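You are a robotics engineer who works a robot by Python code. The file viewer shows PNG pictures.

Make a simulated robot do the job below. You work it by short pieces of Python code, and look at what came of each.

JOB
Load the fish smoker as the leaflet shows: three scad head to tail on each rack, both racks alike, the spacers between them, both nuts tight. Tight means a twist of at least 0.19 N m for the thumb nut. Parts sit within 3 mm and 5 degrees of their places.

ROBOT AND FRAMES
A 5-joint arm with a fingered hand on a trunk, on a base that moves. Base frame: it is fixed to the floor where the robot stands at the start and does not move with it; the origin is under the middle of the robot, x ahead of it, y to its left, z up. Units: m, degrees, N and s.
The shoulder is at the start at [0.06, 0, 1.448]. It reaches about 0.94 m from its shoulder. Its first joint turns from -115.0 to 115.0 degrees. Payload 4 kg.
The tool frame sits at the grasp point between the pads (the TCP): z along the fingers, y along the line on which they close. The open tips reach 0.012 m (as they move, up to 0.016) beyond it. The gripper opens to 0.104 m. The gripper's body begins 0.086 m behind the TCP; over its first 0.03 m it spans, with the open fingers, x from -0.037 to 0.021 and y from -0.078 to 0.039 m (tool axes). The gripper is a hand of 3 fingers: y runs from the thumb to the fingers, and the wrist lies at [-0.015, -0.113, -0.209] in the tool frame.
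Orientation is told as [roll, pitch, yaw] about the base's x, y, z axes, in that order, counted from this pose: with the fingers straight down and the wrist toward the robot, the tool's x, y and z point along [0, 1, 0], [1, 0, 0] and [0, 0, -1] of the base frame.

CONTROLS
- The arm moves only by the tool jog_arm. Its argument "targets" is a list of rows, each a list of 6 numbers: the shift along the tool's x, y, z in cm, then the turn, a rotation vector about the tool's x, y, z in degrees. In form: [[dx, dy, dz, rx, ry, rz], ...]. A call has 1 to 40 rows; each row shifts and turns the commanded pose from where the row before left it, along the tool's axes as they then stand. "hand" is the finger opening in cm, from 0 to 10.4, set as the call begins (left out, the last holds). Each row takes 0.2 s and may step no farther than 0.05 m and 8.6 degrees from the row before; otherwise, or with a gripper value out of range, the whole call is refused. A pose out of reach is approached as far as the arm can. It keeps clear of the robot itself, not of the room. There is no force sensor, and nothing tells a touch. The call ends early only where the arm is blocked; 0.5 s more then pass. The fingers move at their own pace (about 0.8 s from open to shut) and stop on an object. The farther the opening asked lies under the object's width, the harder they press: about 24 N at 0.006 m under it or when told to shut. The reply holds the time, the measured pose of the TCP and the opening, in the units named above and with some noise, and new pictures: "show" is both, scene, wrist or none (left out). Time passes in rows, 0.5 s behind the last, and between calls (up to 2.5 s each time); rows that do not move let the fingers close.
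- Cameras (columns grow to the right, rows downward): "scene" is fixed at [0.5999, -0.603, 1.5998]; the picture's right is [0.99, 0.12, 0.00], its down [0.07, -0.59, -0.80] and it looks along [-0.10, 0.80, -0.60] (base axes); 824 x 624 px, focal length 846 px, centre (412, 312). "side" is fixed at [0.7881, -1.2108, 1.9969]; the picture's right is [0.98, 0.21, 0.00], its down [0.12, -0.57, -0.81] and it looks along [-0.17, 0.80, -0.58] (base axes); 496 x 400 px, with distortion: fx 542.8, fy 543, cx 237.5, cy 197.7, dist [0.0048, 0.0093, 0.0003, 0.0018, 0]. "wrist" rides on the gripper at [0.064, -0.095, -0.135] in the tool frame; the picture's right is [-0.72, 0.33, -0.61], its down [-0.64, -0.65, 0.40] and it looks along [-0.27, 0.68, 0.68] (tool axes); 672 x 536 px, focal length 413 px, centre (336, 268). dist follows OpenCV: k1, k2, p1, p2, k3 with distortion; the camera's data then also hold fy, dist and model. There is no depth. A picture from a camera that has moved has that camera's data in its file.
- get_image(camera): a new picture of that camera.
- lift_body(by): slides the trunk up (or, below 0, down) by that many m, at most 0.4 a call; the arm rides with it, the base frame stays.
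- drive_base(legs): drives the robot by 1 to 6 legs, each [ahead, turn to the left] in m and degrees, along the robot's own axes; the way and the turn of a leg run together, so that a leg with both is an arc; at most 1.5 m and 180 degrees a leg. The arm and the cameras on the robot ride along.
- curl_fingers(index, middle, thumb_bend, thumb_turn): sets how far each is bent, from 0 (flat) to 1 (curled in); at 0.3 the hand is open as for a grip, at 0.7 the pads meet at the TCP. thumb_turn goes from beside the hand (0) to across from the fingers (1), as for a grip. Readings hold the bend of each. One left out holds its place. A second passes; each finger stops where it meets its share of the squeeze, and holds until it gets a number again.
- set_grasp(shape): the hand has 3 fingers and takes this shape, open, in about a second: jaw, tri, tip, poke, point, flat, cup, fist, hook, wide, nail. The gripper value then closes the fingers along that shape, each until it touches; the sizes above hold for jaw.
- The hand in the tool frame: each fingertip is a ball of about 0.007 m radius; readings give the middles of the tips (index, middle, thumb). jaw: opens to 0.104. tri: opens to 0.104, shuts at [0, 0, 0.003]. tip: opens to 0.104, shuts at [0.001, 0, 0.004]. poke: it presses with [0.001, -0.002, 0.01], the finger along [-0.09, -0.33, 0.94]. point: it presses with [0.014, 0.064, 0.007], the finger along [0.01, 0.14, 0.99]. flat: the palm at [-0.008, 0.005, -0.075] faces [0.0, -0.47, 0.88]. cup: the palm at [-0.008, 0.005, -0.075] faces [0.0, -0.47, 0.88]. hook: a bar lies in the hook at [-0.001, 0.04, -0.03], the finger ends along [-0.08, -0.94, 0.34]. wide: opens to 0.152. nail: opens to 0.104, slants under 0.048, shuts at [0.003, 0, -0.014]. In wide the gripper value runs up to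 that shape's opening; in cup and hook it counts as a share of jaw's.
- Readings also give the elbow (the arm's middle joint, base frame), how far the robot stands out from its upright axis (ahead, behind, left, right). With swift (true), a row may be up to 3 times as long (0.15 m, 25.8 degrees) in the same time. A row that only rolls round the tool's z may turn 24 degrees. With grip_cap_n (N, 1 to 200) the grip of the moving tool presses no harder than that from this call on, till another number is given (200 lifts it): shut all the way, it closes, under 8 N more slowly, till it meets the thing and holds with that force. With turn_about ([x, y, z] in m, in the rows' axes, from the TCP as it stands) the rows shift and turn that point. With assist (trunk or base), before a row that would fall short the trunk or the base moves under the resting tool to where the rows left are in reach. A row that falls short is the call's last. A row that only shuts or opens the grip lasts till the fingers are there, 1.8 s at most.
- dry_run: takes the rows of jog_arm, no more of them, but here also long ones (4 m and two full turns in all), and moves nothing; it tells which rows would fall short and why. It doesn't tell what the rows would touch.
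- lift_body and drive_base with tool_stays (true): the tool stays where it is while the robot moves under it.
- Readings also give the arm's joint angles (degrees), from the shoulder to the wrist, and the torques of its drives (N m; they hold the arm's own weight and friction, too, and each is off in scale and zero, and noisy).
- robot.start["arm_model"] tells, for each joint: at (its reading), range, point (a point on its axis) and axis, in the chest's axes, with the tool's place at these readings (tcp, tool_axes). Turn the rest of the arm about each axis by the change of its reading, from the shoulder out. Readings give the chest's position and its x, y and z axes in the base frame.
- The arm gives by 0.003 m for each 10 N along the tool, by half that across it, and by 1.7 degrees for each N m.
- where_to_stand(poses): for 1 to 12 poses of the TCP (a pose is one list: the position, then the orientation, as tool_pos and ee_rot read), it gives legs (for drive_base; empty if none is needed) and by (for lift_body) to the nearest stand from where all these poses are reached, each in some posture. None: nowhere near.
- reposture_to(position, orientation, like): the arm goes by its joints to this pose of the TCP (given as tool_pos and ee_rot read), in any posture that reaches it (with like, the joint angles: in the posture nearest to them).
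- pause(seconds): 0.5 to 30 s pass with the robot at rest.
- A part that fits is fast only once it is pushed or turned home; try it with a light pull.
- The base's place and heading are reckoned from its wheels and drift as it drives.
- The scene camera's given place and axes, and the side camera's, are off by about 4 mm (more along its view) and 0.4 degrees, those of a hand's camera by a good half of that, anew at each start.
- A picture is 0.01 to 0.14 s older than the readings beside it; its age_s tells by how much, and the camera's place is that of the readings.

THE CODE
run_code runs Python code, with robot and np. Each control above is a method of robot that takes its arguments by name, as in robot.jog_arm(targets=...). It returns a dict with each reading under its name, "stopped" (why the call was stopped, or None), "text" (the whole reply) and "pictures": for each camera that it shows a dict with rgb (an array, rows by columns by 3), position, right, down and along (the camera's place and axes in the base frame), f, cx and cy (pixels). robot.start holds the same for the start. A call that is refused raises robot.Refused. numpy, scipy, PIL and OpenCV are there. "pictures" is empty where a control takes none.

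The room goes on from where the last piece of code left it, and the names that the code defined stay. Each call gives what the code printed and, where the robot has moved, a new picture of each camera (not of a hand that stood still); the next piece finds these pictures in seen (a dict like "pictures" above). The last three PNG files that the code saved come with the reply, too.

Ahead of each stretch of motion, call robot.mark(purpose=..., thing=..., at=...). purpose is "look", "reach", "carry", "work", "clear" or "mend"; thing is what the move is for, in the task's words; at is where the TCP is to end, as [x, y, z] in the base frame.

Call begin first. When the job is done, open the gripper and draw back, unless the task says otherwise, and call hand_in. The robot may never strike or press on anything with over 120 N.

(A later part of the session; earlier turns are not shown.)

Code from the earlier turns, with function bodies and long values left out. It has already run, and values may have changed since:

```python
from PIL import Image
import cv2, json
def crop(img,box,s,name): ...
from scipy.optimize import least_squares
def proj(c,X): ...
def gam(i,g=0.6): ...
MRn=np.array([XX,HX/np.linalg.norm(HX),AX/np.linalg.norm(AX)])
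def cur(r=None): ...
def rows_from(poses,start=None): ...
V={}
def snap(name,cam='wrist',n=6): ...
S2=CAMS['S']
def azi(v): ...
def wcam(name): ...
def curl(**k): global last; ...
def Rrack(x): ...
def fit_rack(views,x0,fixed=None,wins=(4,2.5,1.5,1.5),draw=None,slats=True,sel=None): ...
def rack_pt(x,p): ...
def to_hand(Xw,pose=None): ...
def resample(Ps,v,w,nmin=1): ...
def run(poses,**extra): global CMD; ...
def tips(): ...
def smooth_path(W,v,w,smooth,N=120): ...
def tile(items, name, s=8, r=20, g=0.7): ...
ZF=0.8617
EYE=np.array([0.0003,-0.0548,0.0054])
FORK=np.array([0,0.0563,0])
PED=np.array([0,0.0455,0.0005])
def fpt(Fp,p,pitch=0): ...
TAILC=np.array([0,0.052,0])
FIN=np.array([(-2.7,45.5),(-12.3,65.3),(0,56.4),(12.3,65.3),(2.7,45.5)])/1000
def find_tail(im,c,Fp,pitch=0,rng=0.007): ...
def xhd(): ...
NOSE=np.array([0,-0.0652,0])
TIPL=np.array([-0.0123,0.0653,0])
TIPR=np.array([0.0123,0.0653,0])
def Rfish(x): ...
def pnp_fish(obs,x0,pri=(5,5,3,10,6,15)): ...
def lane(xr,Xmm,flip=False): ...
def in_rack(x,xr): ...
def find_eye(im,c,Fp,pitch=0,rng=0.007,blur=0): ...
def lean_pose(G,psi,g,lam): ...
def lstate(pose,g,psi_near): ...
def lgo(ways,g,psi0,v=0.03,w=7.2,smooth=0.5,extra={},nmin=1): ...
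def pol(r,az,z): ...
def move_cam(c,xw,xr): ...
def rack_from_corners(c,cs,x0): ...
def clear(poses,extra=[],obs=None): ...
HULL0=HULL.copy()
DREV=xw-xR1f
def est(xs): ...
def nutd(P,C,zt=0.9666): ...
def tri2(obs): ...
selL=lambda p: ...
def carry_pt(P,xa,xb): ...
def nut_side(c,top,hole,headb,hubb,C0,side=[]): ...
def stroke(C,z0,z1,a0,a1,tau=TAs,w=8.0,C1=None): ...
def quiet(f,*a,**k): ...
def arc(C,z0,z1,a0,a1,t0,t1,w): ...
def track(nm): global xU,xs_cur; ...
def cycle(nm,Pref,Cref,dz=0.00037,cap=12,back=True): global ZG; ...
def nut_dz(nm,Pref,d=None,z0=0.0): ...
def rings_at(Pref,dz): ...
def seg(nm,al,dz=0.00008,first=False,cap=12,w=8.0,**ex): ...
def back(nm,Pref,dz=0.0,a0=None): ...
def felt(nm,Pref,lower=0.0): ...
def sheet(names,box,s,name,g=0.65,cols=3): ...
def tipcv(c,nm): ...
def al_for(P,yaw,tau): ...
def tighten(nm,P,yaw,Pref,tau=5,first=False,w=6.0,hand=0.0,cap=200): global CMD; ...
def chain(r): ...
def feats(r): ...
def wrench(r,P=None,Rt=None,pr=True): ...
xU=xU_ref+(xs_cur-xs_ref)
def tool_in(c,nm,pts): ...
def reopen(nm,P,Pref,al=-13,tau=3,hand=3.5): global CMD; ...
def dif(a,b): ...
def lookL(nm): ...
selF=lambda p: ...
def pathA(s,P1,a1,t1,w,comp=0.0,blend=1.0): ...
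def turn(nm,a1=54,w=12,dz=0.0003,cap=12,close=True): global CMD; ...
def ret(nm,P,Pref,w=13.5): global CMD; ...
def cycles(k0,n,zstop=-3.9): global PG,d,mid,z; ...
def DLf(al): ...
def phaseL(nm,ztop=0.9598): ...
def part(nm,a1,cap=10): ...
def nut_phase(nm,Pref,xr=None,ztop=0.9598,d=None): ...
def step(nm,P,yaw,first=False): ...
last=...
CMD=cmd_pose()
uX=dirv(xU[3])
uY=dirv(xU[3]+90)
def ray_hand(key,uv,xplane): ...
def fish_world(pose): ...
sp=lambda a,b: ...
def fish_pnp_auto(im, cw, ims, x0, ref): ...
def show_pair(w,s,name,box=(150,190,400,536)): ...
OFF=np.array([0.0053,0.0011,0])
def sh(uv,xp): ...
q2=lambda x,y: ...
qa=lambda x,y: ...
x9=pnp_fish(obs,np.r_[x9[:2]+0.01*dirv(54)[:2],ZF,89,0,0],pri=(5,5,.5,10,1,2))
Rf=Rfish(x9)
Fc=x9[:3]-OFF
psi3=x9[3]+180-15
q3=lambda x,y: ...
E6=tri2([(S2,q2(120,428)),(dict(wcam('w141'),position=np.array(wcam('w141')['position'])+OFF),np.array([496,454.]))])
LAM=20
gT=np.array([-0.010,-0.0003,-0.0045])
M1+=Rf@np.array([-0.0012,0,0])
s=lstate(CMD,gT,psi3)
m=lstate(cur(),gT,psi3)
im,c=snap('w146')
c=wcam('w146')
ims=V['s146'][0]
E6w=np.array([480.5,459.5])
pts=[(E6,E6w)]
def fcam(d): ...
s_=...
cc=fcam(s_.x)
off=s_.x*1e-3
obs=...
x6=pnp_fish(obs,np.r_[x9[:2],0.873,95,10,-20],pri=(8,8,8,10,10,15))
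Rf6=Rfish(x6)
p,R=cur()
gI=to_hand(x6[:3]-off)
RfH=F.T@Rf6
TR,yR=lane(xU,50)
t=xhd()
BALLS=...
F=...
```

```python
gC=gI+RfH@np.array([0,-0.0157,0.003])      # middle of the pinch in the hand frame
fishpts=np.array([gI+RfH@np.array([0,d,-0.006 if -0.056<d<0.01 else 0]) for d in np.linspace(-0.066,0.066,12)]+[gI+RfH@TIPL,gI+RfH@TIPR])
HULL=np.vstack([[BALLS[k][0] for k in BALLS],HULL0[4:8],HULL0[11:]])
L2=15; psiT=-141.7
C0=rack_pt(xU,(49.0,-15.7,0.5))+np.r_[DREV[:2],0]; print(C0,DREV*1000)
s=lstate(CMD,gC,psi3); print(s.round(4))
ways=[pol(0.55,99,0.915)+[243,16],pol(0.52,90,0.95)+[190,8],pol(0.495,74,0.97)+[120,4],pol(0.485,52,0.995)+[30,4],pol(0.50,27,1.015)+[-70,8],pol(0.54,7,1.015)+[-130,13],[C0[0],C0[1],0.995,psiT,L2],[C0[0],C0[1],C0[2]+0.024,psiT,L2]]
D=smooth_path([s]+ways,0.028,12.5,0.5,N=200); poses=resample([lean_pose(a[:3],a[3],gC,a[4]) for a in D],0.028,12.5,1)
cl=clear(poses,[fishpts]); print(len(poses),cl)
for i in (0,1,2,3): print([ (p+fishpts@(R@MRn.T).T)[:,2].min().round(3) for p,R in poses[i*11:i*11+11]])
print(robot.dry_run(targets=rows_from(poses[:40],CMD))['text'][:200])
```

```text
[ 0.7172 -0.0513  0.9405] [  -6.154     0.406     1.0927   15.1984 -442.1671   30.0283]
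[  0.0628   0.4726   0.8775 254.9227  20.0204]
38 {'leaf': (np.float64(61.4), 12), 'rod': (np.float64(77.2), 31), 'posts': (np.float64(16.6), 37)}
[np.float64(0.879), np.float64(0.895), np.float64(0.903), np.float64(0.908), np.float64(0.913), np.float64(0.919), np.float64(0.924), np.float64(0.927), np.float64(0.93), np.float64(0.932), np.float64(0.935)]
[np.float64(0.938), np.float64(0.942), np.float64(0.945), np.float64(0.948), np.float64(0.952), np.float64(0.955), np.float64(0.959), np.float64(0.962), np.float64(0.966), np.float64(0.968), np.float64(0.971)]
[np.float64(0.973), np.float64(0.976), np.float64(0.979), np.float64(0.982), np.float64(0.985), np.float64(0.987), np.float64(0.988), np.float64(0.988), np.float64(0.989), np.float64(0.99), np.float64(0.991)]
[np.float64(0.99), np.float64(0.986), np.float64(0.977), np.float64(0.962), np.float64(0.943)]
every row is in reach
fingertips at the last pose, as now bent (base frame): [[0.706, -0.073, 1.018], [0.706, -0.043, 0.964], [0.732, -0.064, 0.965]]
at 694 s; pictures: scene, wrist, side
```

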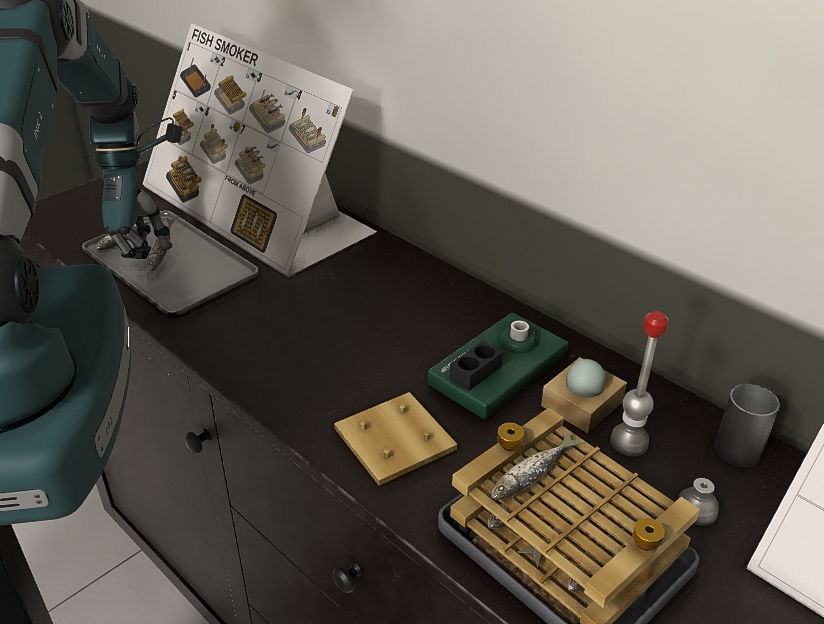

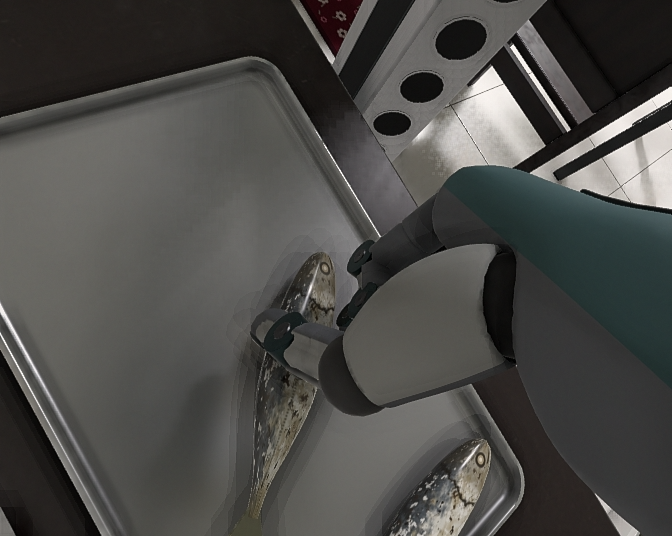

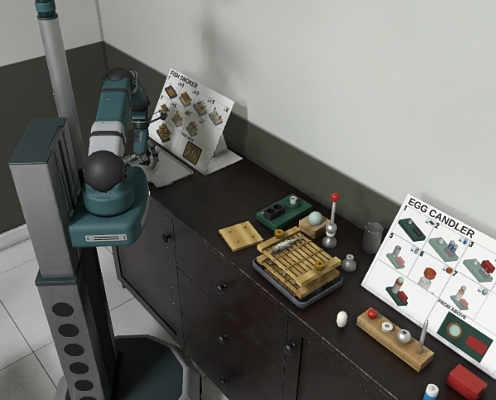

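```python
run(poses,swift=True)
im,c=snap('w147'); ims,_=snap('s147','scene',8)
p,R=cur(); G=p+R@MRn.T@gI; print(G.round(4),fish_world(cur()).round(3))
u,v=proj(S2,G); o=np.array([int(u-100),int(v-90)]); crop(gam(ims,.7),(o[0],o[1],o[0]+180,o[1]+160),7,'a.png')
Image.fromarray(np.uint8(gam(im,.8))).resize((1344,1072),Image.LANCZOS).save('b.png')
```

```text
t 702.4 stopped None pos [0.7125, -0.0505, 0.9644] rot [-9.8, 24.6, -146.6] q [13.9, 47.9, 0.0, 80.0, 0.0, 67.0, 143.4] tq [0.02, -14.71, -0.4, -7.7, 0.06, 0.26, -0.04]
  bend [1.0, 0.73, 0.71, 0.87] xhd [[6.0, 31.4, -49.5], [-10.8, -0.0, -1.6], [17.4, -4.6, -4.4]]
[ 0.7266 -0.0397  0.9672] [ 0.727 -0.04   0.967 49.109 20.174  3.3  ]
at 702 s; pictures: scene, wrist, side, a.png, b.png
```

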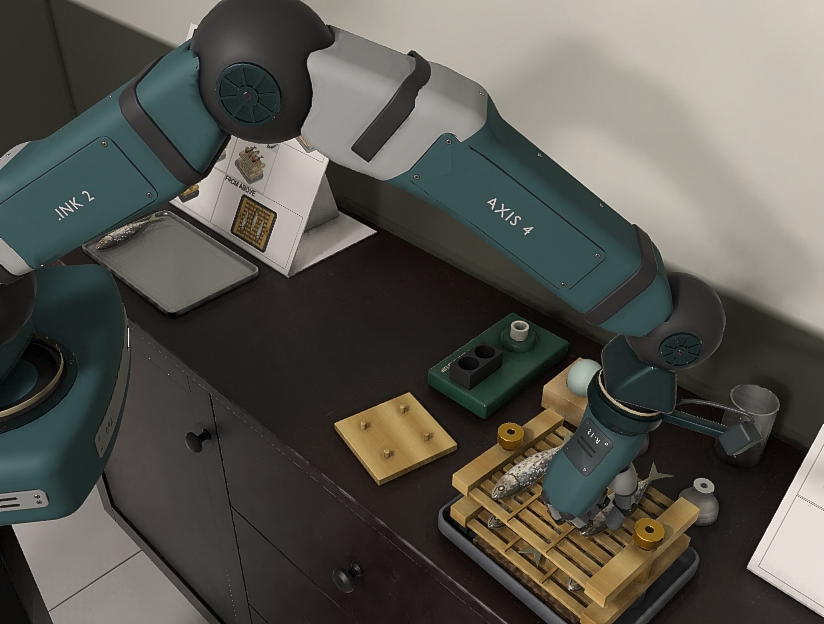

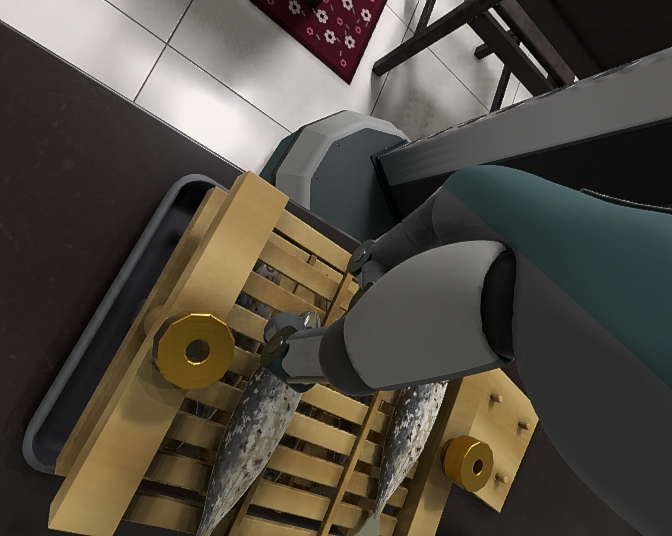

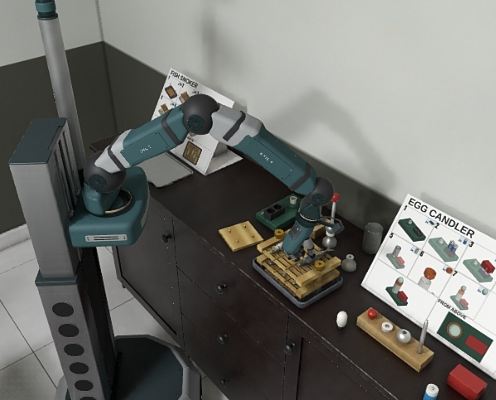

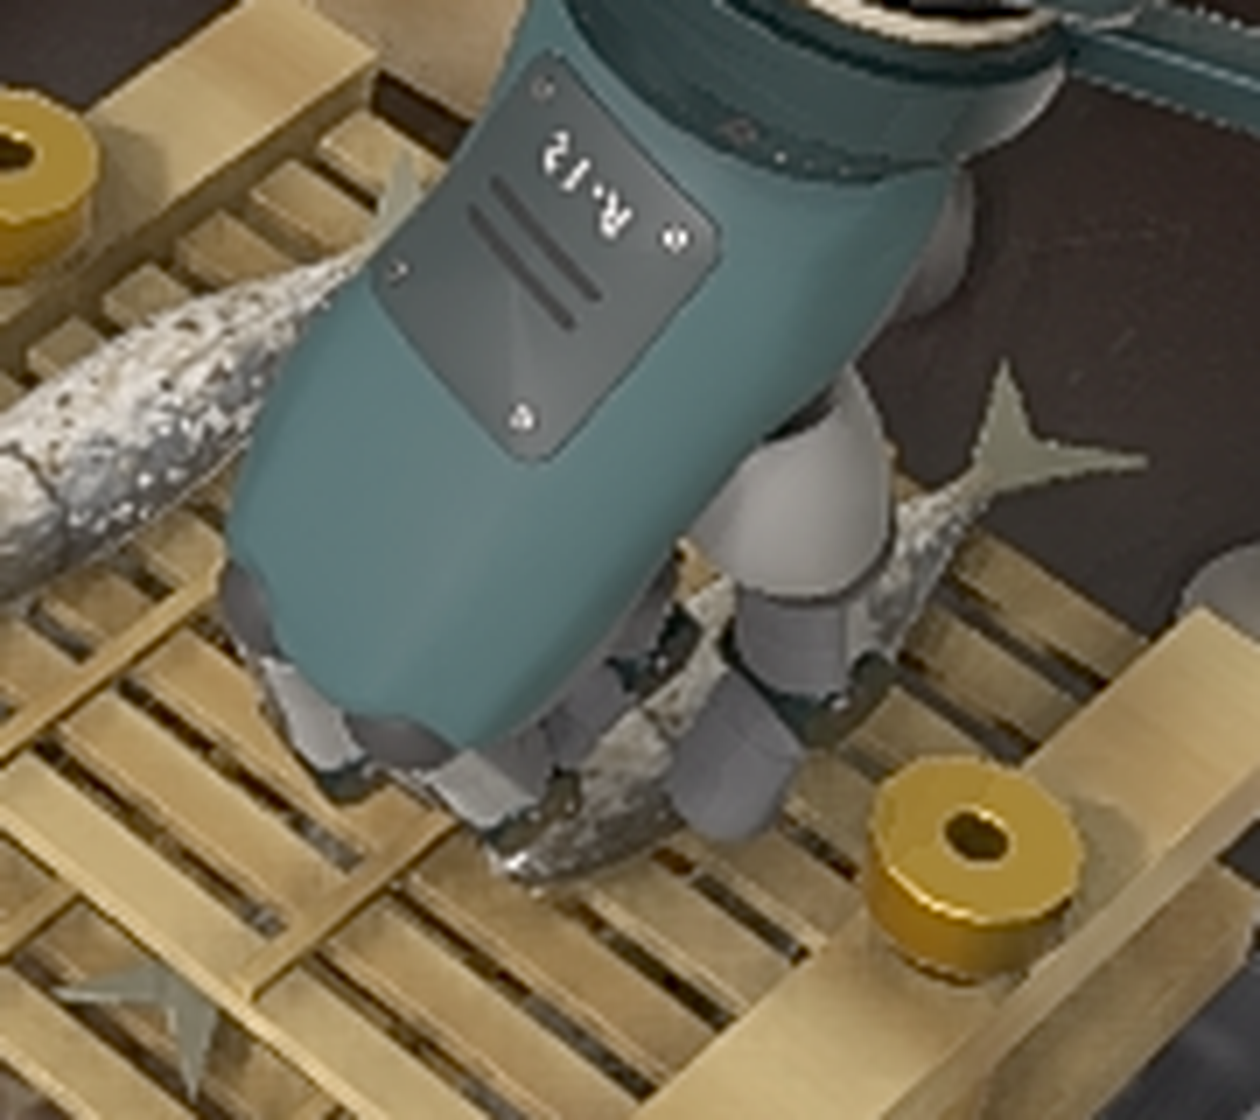

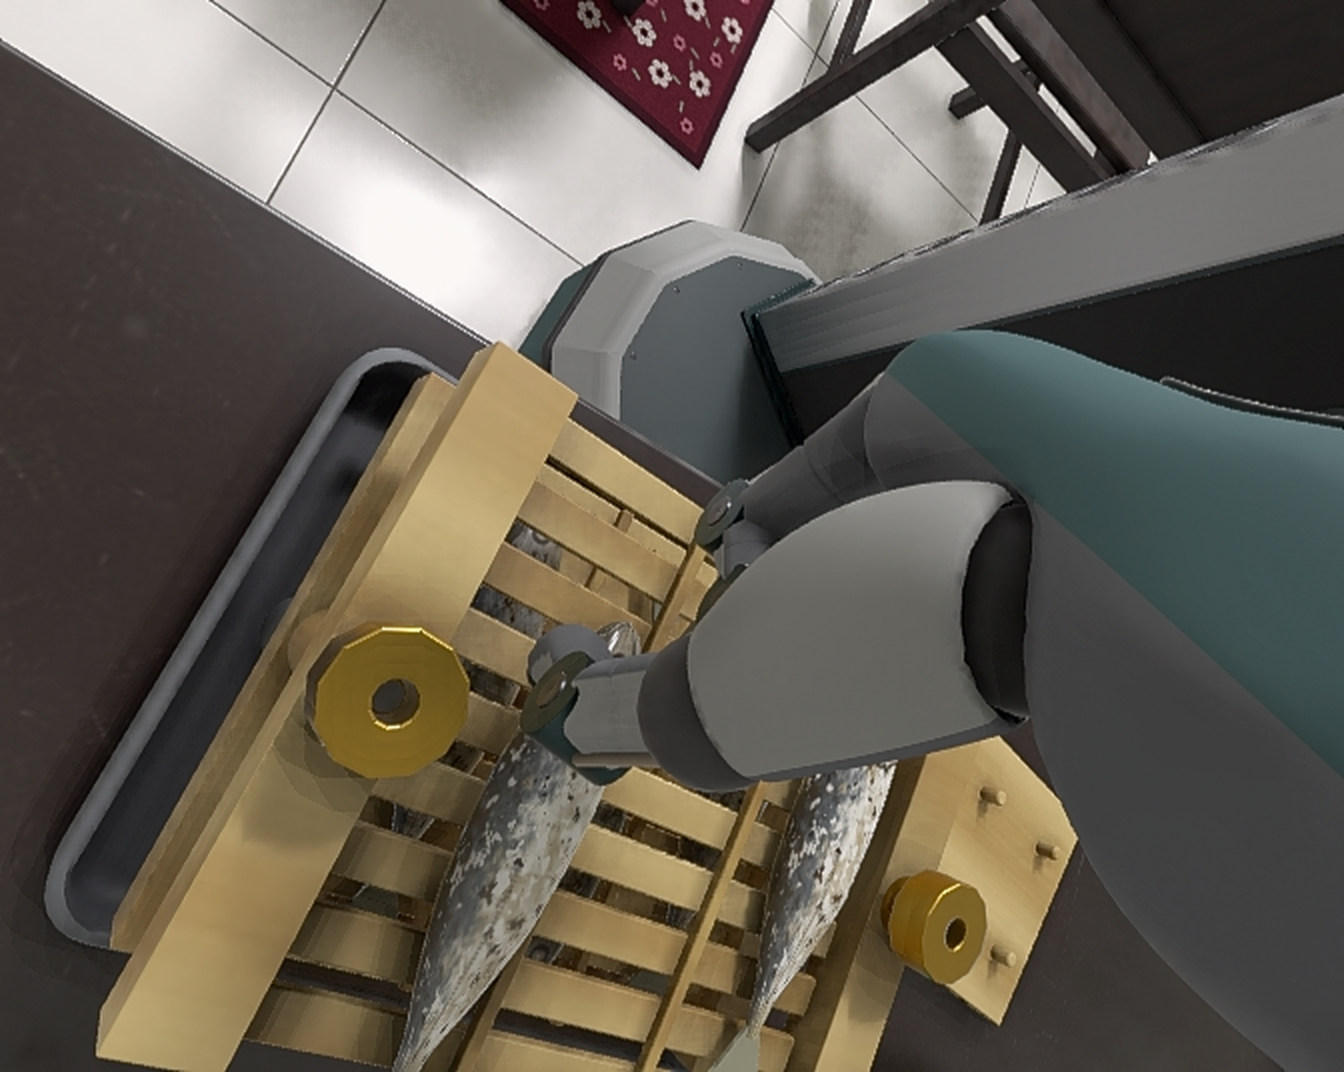

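```python
c0=wcam('w147')
cs=[((98.5,-76,0),(249,170.5)),((76.5,-76,0),(288.5,197)),((98.5,76,0),(48.5,528)),((87.5,0,20),(197,352)),((-87.5,0,20),(478,466))]
xw=rack_from_corners(c0,cs,xU); xw=fit_rack([(im,c0)],xw,wins=(2.5,2,1.5)); DR=xw-xU; print((DR*[1e3,1e3,1e3,1,1,1]).round(2))
cw=move_cam(c0,xw,xU)
sp=lambda a,b:o+np.array([a,b])/7
crop(gam(im,.7),(255,290,355,400),9,'b.png')
obs=[(S2,TIPL,sp(1003,357),.6),(S2,TIPR,sp(1149,460),.6),(S2,FORK,sp(1030,437),.5),(S2,PED,sp(975,482),1),(S2,NOSE,sp(500,868),1.2),(cw,NOSE,np.array([310,314.]),3),(cw,np.array([0,0.042,0]),np.array([203,536.]),6)]
x6=pnp_fish(obs,np.r_[G+0.01*uY,yR,25,0],pri=(10,10,10,10,15,25)); print(x6.round(4),in_rack(x6,xU)); Rf6=Rfish(x6)
print('nose',((x6[:3]+Rf6@NOSE-xU[:3])@Rrack(xU)*1000).round(1))
tw=(tips()-xw[:3])@Rrack(xw)*1000; print('tips in rack',tw.round(1)); tt=xU[:3]+tw*1e-3@Rrack(xU).T; print('tips in fish',((tt-x6[:3])@Rf6*1000).round(1))
def draw_fish(img,cam,x,box,s,name):
    O=np.array(Image.fromarray(np.uint8(gam(img,.75))).crop(box).resize(((box[2]-box[0])*s,(box[3]-box[1])*s),Image.LANCZOS)); Rf_=Rfish(x)
    for y,a in ((-62,4),(-55,6.7),(-45,9.3),(-35,11),(-25,12.3),(-14,12.6),(0,11.9),(12,10.2),(25,7),(36,4),(45,2.7)):
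        q=[(np.array(proj(cam,x[:3]+Rf_@np.array([a*np.cos(k),y,0.675*a*np.sin(k)])*1e-3))-box[:2])*s for k in np.linspace(0,6.283,24)]
        cv2.polylines(O,[np.round(q).astype(np.int32)],True,(255,0,0),1)
    cv2.polylines(O,[np.round([(np.array(proj(cam,x[:3]+Rf_@np.r_[q,0]))-box[:2])*s for q in FIN]).astype(np.int32)],True,(255,0,0),1)
    Image.fromarray(O).save(name)
draw_fish(im,cw,x6,(160,280,400,536),4,'a.png'); draw_fish(ims,S2,x6,(560,450,690,560),8,'c.png')
```

```text
corner res [-0.6 -0.9  0.6  0.5  0.9  0.5 -0.6 -0.5 -0.6  0.7] [-6.33  0.02  0.25  0.9  -0.4  -1.37]
rack fit n [112] med 0.11
[-6.15  0.14  0.41  0.15 -0.48  0.19]
res [ 0.2  0.6 -2.5 -0.4  1.1  0.4  2.1 -1.4 -0.3  0.6  0.9 -0.7 -0.3  0.7]
[ 0.7461 -0.0112  0.9373 47.5488  0.8421  2.8078] (array([39.6, 29.8, -0.2]), np.float64(-1.4), array([0.8, 2.8]))
nose [ 38.  -35.4  -3.6]
tips in rack [[ 55.4 -40.5  77.1]
 [ 34.8 -15.5  27. ]
 [ 63.3 -16.2  24.1]]
tips in fish [[ 13.5 -68.9  81.5]
 [ -5.2 -45.   30.1]
 [ 23.5 -45.1  28.6]]
at 702 s; pictures: b.png, a.png, c.png
```

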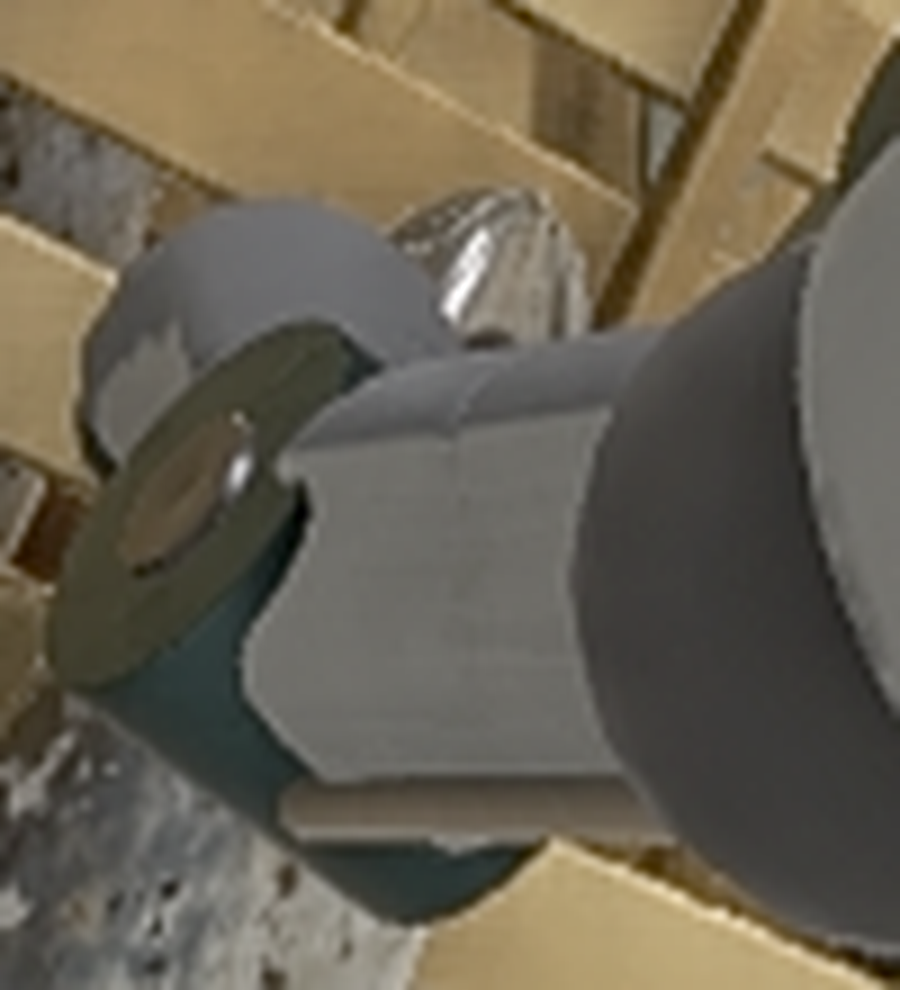

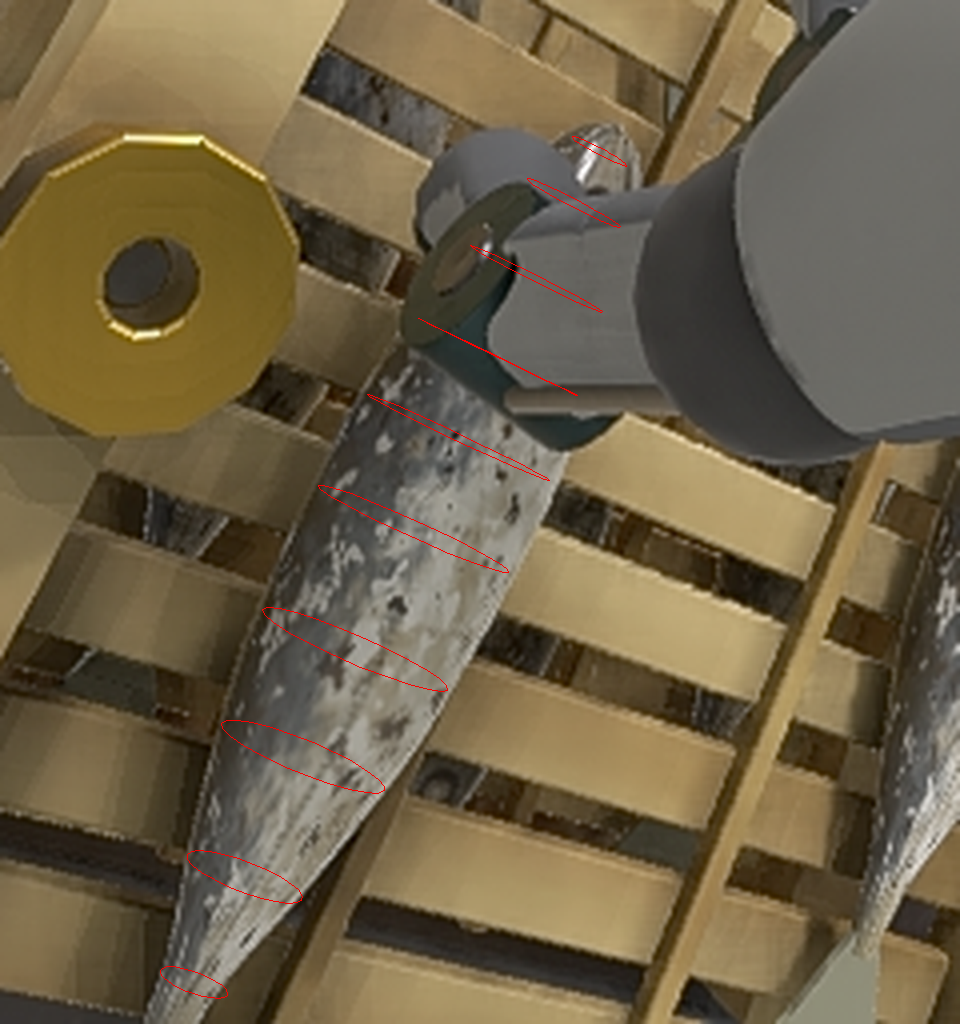

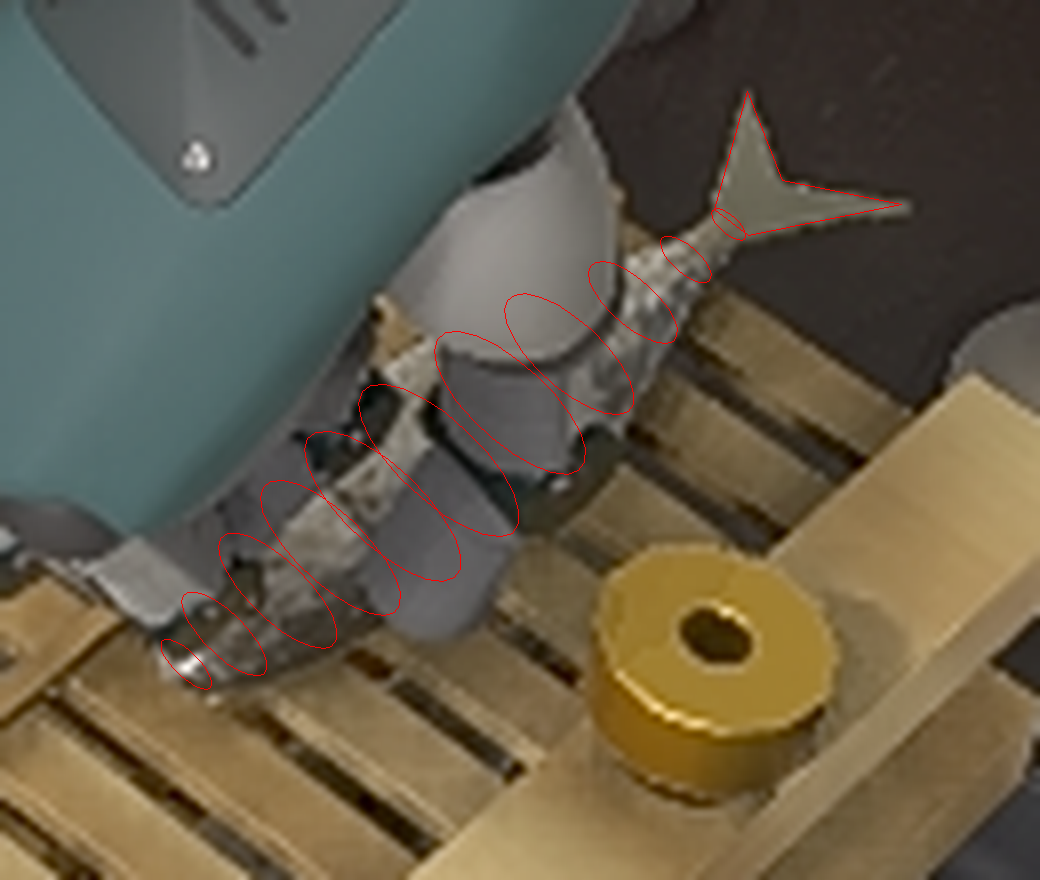

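```python
print(track('147t'))
robot.mark(purpose='mend',thing='scad 5 (slipped onto the rack 30 mm behind its place)',at=[float(v) for v in rack_pt(xU,(30,6,2))])
def tips_rack(xw): return ((tips()-xw[:3])@Rrack(xw)*1000)
curl(thumb_bend=0.69,thumb_turn=0.755)
gT=xhd()[1].copy(); L2=11; psiT=-141.5
s=lstate(CMD,gT,psiT); m=lstate(cur(),gT,psiT)
tgt=xw[:3]+Rrack(xw)@np.array([20.3,6.5,3.0])*1e-3; tgt[:2]+=s[:2]-m[:2]
pose=lean_pose(tgt,psiT,gT,L2); print(((np.array([pose[0]+pose[1]@f for f in last['fingertips']])-xw[:3])@Rrack(xw)*1000).round(1))
if xhd()[2][0]>0.029:
    lgo([[tgt[0],tgt[1],tgt[2]+0.016,psiT,L2],[*tgt,psiT,L2]],gT,psiT,v=0.009)
    im,c=snap('w148'); ims,_=snap('s148','scene',8)
    xw=fit_rack([(im,wcam('w148'))],xU+DR,wins=(5,3,2,1.5)); print(((xw-xU)*[1e3,1e3,1e3,1,1,1]).round(2)); print(tips_rack(xw).round(1))
    crop(gam(ims,.7),(o[0],o[1],o[0]+180,o[1]+160),7,'a.png')
```

```text
[-2.34 -9.82 -4.65]
curl {'thumb_bend': 0.69, 'thumb_turn': 0.755} 
 703.5 [1.0, 0.72, 0.43, 0.8] [[6.0, 31.4, -49.5], [-10.5, 1.1, 1.2], [27.9, -0.4, -5.8]] 0.0428 None
[[ 38.  -19.5  55.8]
 [ 19.9   5.9   3. ]
 [ 58.6   0.9   5.3]]
at 704 s; pictures: scene, wrist, side
```

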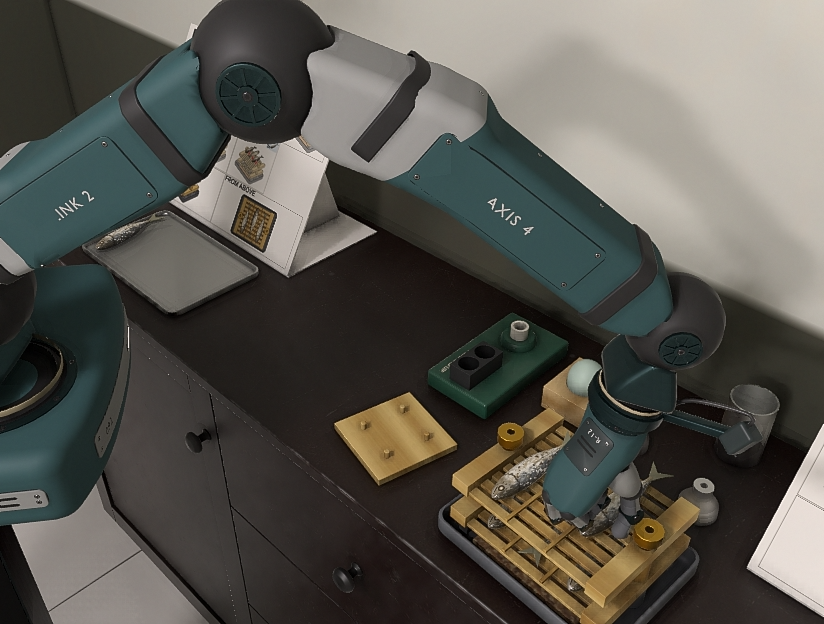

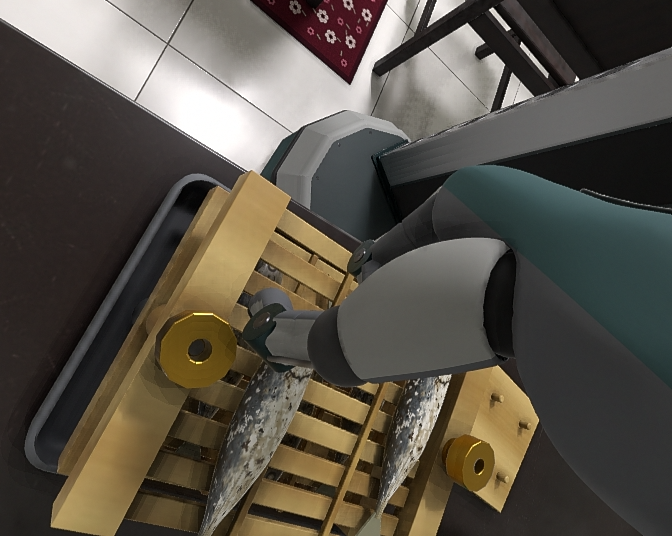

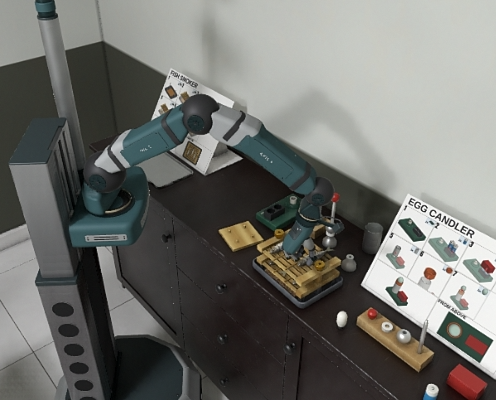

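```python
psiT=-137.5
tgt=xw[:3]+Rrack(xw)@np.array([21.2,6.0,2.6])*1e-3; tgt[:2]+=s[:2]-m[:2]
lgo([[tgt[0],tgt[1],tgt[2]+0.016,psiT,L2],[*tgt,psiT,L2]],gT,psiT,v=0.009)
def look_rack(n,d):
    global im,c,ims,xw,cw
    im,c=snap('w'+n); ims,_=snap('s'+n,'scene',8)
    xw=quiet(fit_rack,[(im,wcam('w'+n))],xU+d,wins=(5,3,2,1.5)); cw=move_cam(wcam('w'+n),xw,xU); print(' diff',((xw-xU)*[1e3,1e3,1e3,1,1,1]).round(2)); print(' tips',tips_rack(xw).round(1).tolist())
    crop(gam(ims,.7),(o[0],o[1],o[0]+180,o[1]+160),7,'a.png')
look_rack('148',DR)
t_,sc=find_tail(ims,S2,(x6[:3],x6[3]),0,0.005); print(((t_-xU[:3])@Rrack(xU)*1000).round(1),sc)
```

```text
t 705.0 stopped None pos [0.719, -0.0236, 0.9434] rot [-7.8, 27.9, -141.9] q [11.4, 48.7, 0.0, 82.4, 0.0, 60.0, 142.0] tq [1.0, -15.65, -0.63, -7.2, 0.02, 0.13, -0.03]
  bend [1.0, 0.72, 0.69, 0.8] xhd [[6.0, 31.4, -49.5], [-10.5, 1.1, 1.2], [28.2, 2.5, -6.0]]
  lstate [   0.711    -0.0166    0.9436 -137.6937   11.2215] want [   0.7098   -0.0171    0.9432 -137.5      11.    ]
 diff [-5.9   0.64  0.77  0.23 -0.39 -0.34]
 tips [[41.7, -18.9, 54.9], [21.5, 6.2, 2.7], [60.4, 0.8, 5.1]]
[41.1 82.1 -2.8] 0.8776382803916931
at 705 s; pictures: scene, wrist, side, a.png
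```

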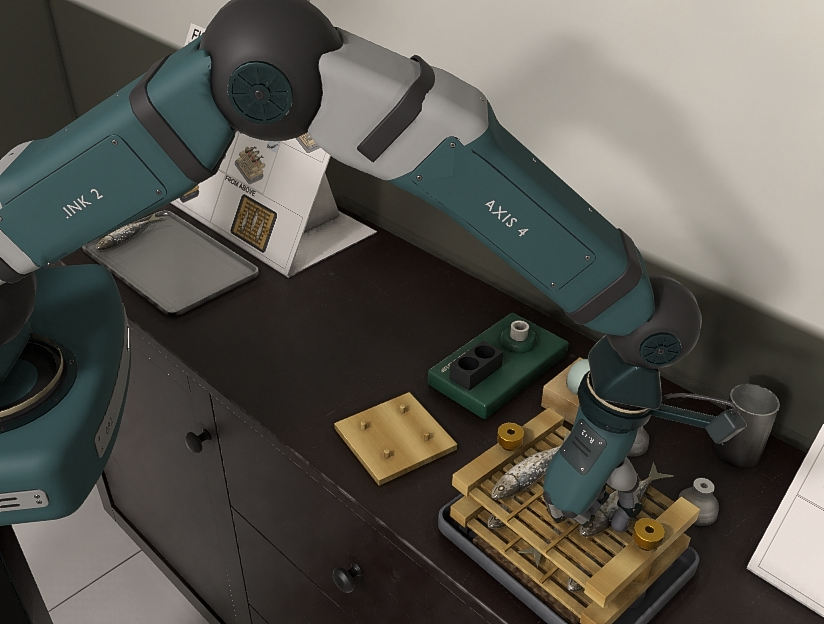

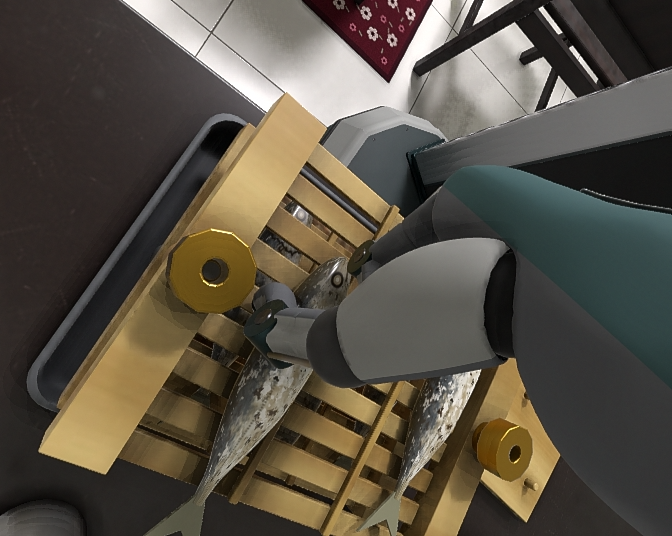

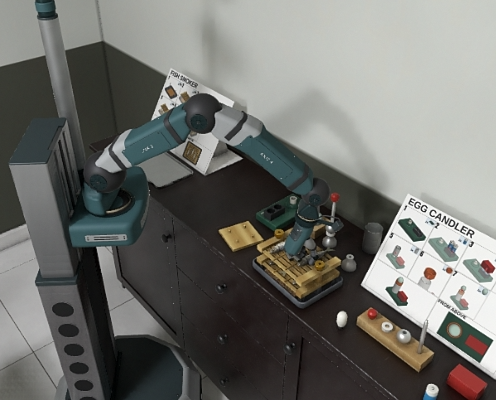

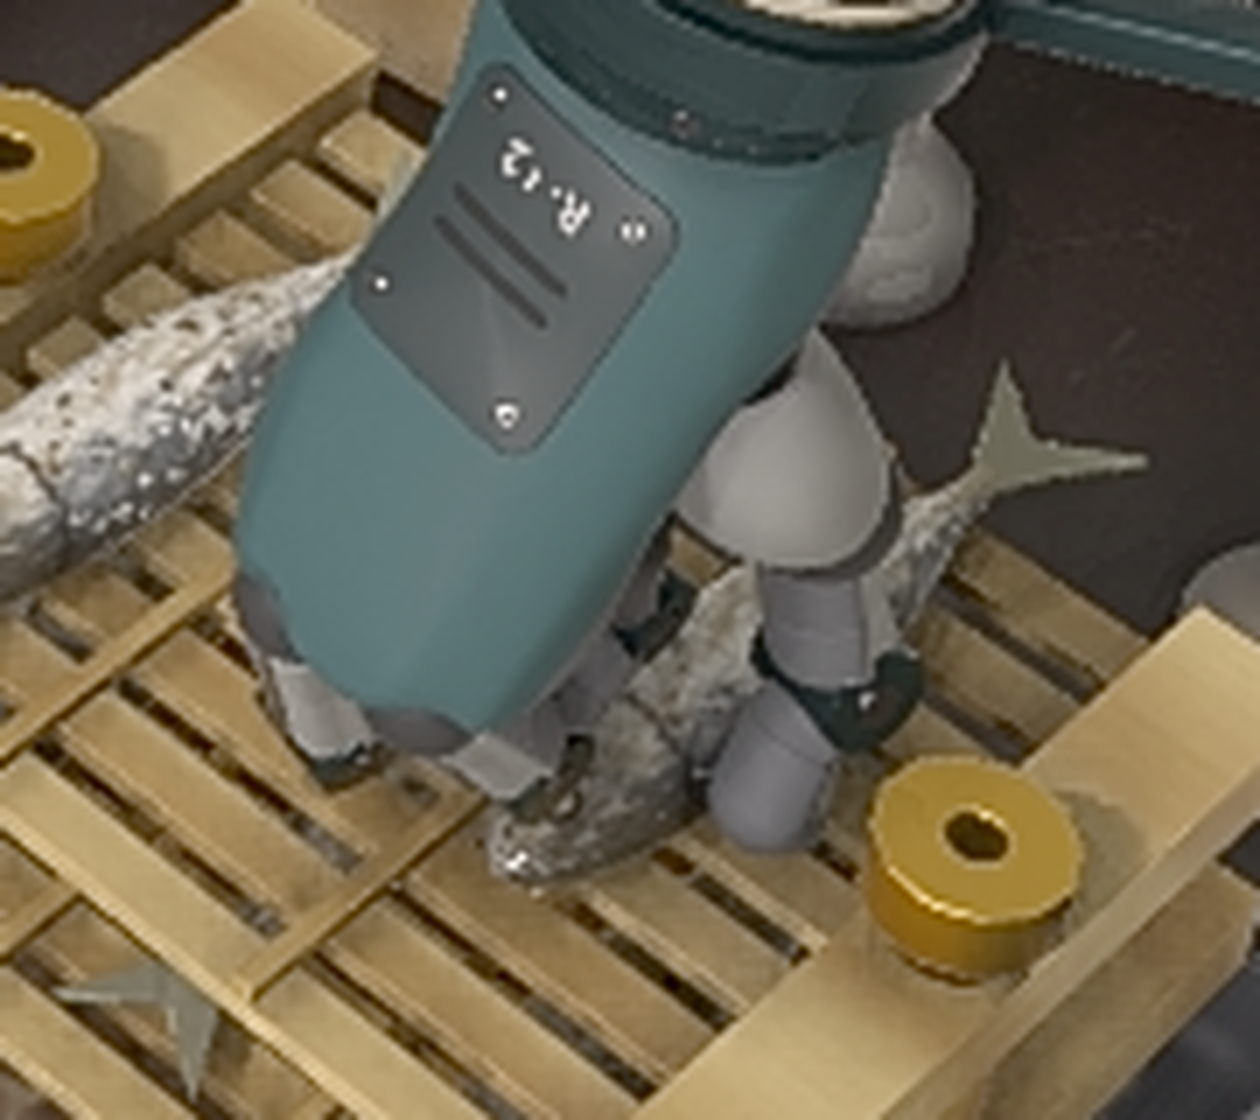

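```python
curl(thumb_bend=0.68,thumb_turn=0.84)
look_rack('149',DR)
def right_now(guess):
    # eye from the wrist camera (registered on the rack), tail from the fixed camera
    e,s1=find_eye(im,cw,guess,0,0.006,0); t_,s2=find_tail(ims,S2,guess,0,0.007)
    yaw=azi(t_-e)-(azi(TAILC-EYE)-90); Fn=(np.zeros(3),yaw); cen=((e-fpt(Fn,EYE))+(t_-fpt(Fn,TAILC)))/2
    print(' scad',in_rack(np.r_[cen,yaw,0,0],xU)[:2],'scores',round(s1,2),round(s2,2),'len',round(1000*np.linalg.norm(t_-e),1)); return (cen,yaw)
Fr=right_now((rack_pt(xU,(39.6,29.8,-2.5)),x6[3]))
draw_fish(im,cw,np.r_[Fr[0],Fr[1],0,0],(130,220,400,536),3,'b.png')
```

```text
curl {'thumb_bend': 0.68, 'thumb_turn': 0.84} 
 706.3 [1.0, 0.71, 0.65, 0.88] [[6.0, 31.4, -49.5], [-9.3, 1.6, 4.5], [17.0, 1.0, -6.3]] 0.0387 None
 diff [-6.01  0.8   0.67  0.26 -0.37 -0.43]
 tips [[43.2, -20.2, 54.8], [23.8, 4.0, -0.6], [51.2, 2.8, 6.6]]
 scad (array([35.8, 33.8, -0. ]), np.float64(1.8)) scores 0.32 0.3 len 112.1
at 706 s; pictures: scene, wrist, side, a.png, b.png
```

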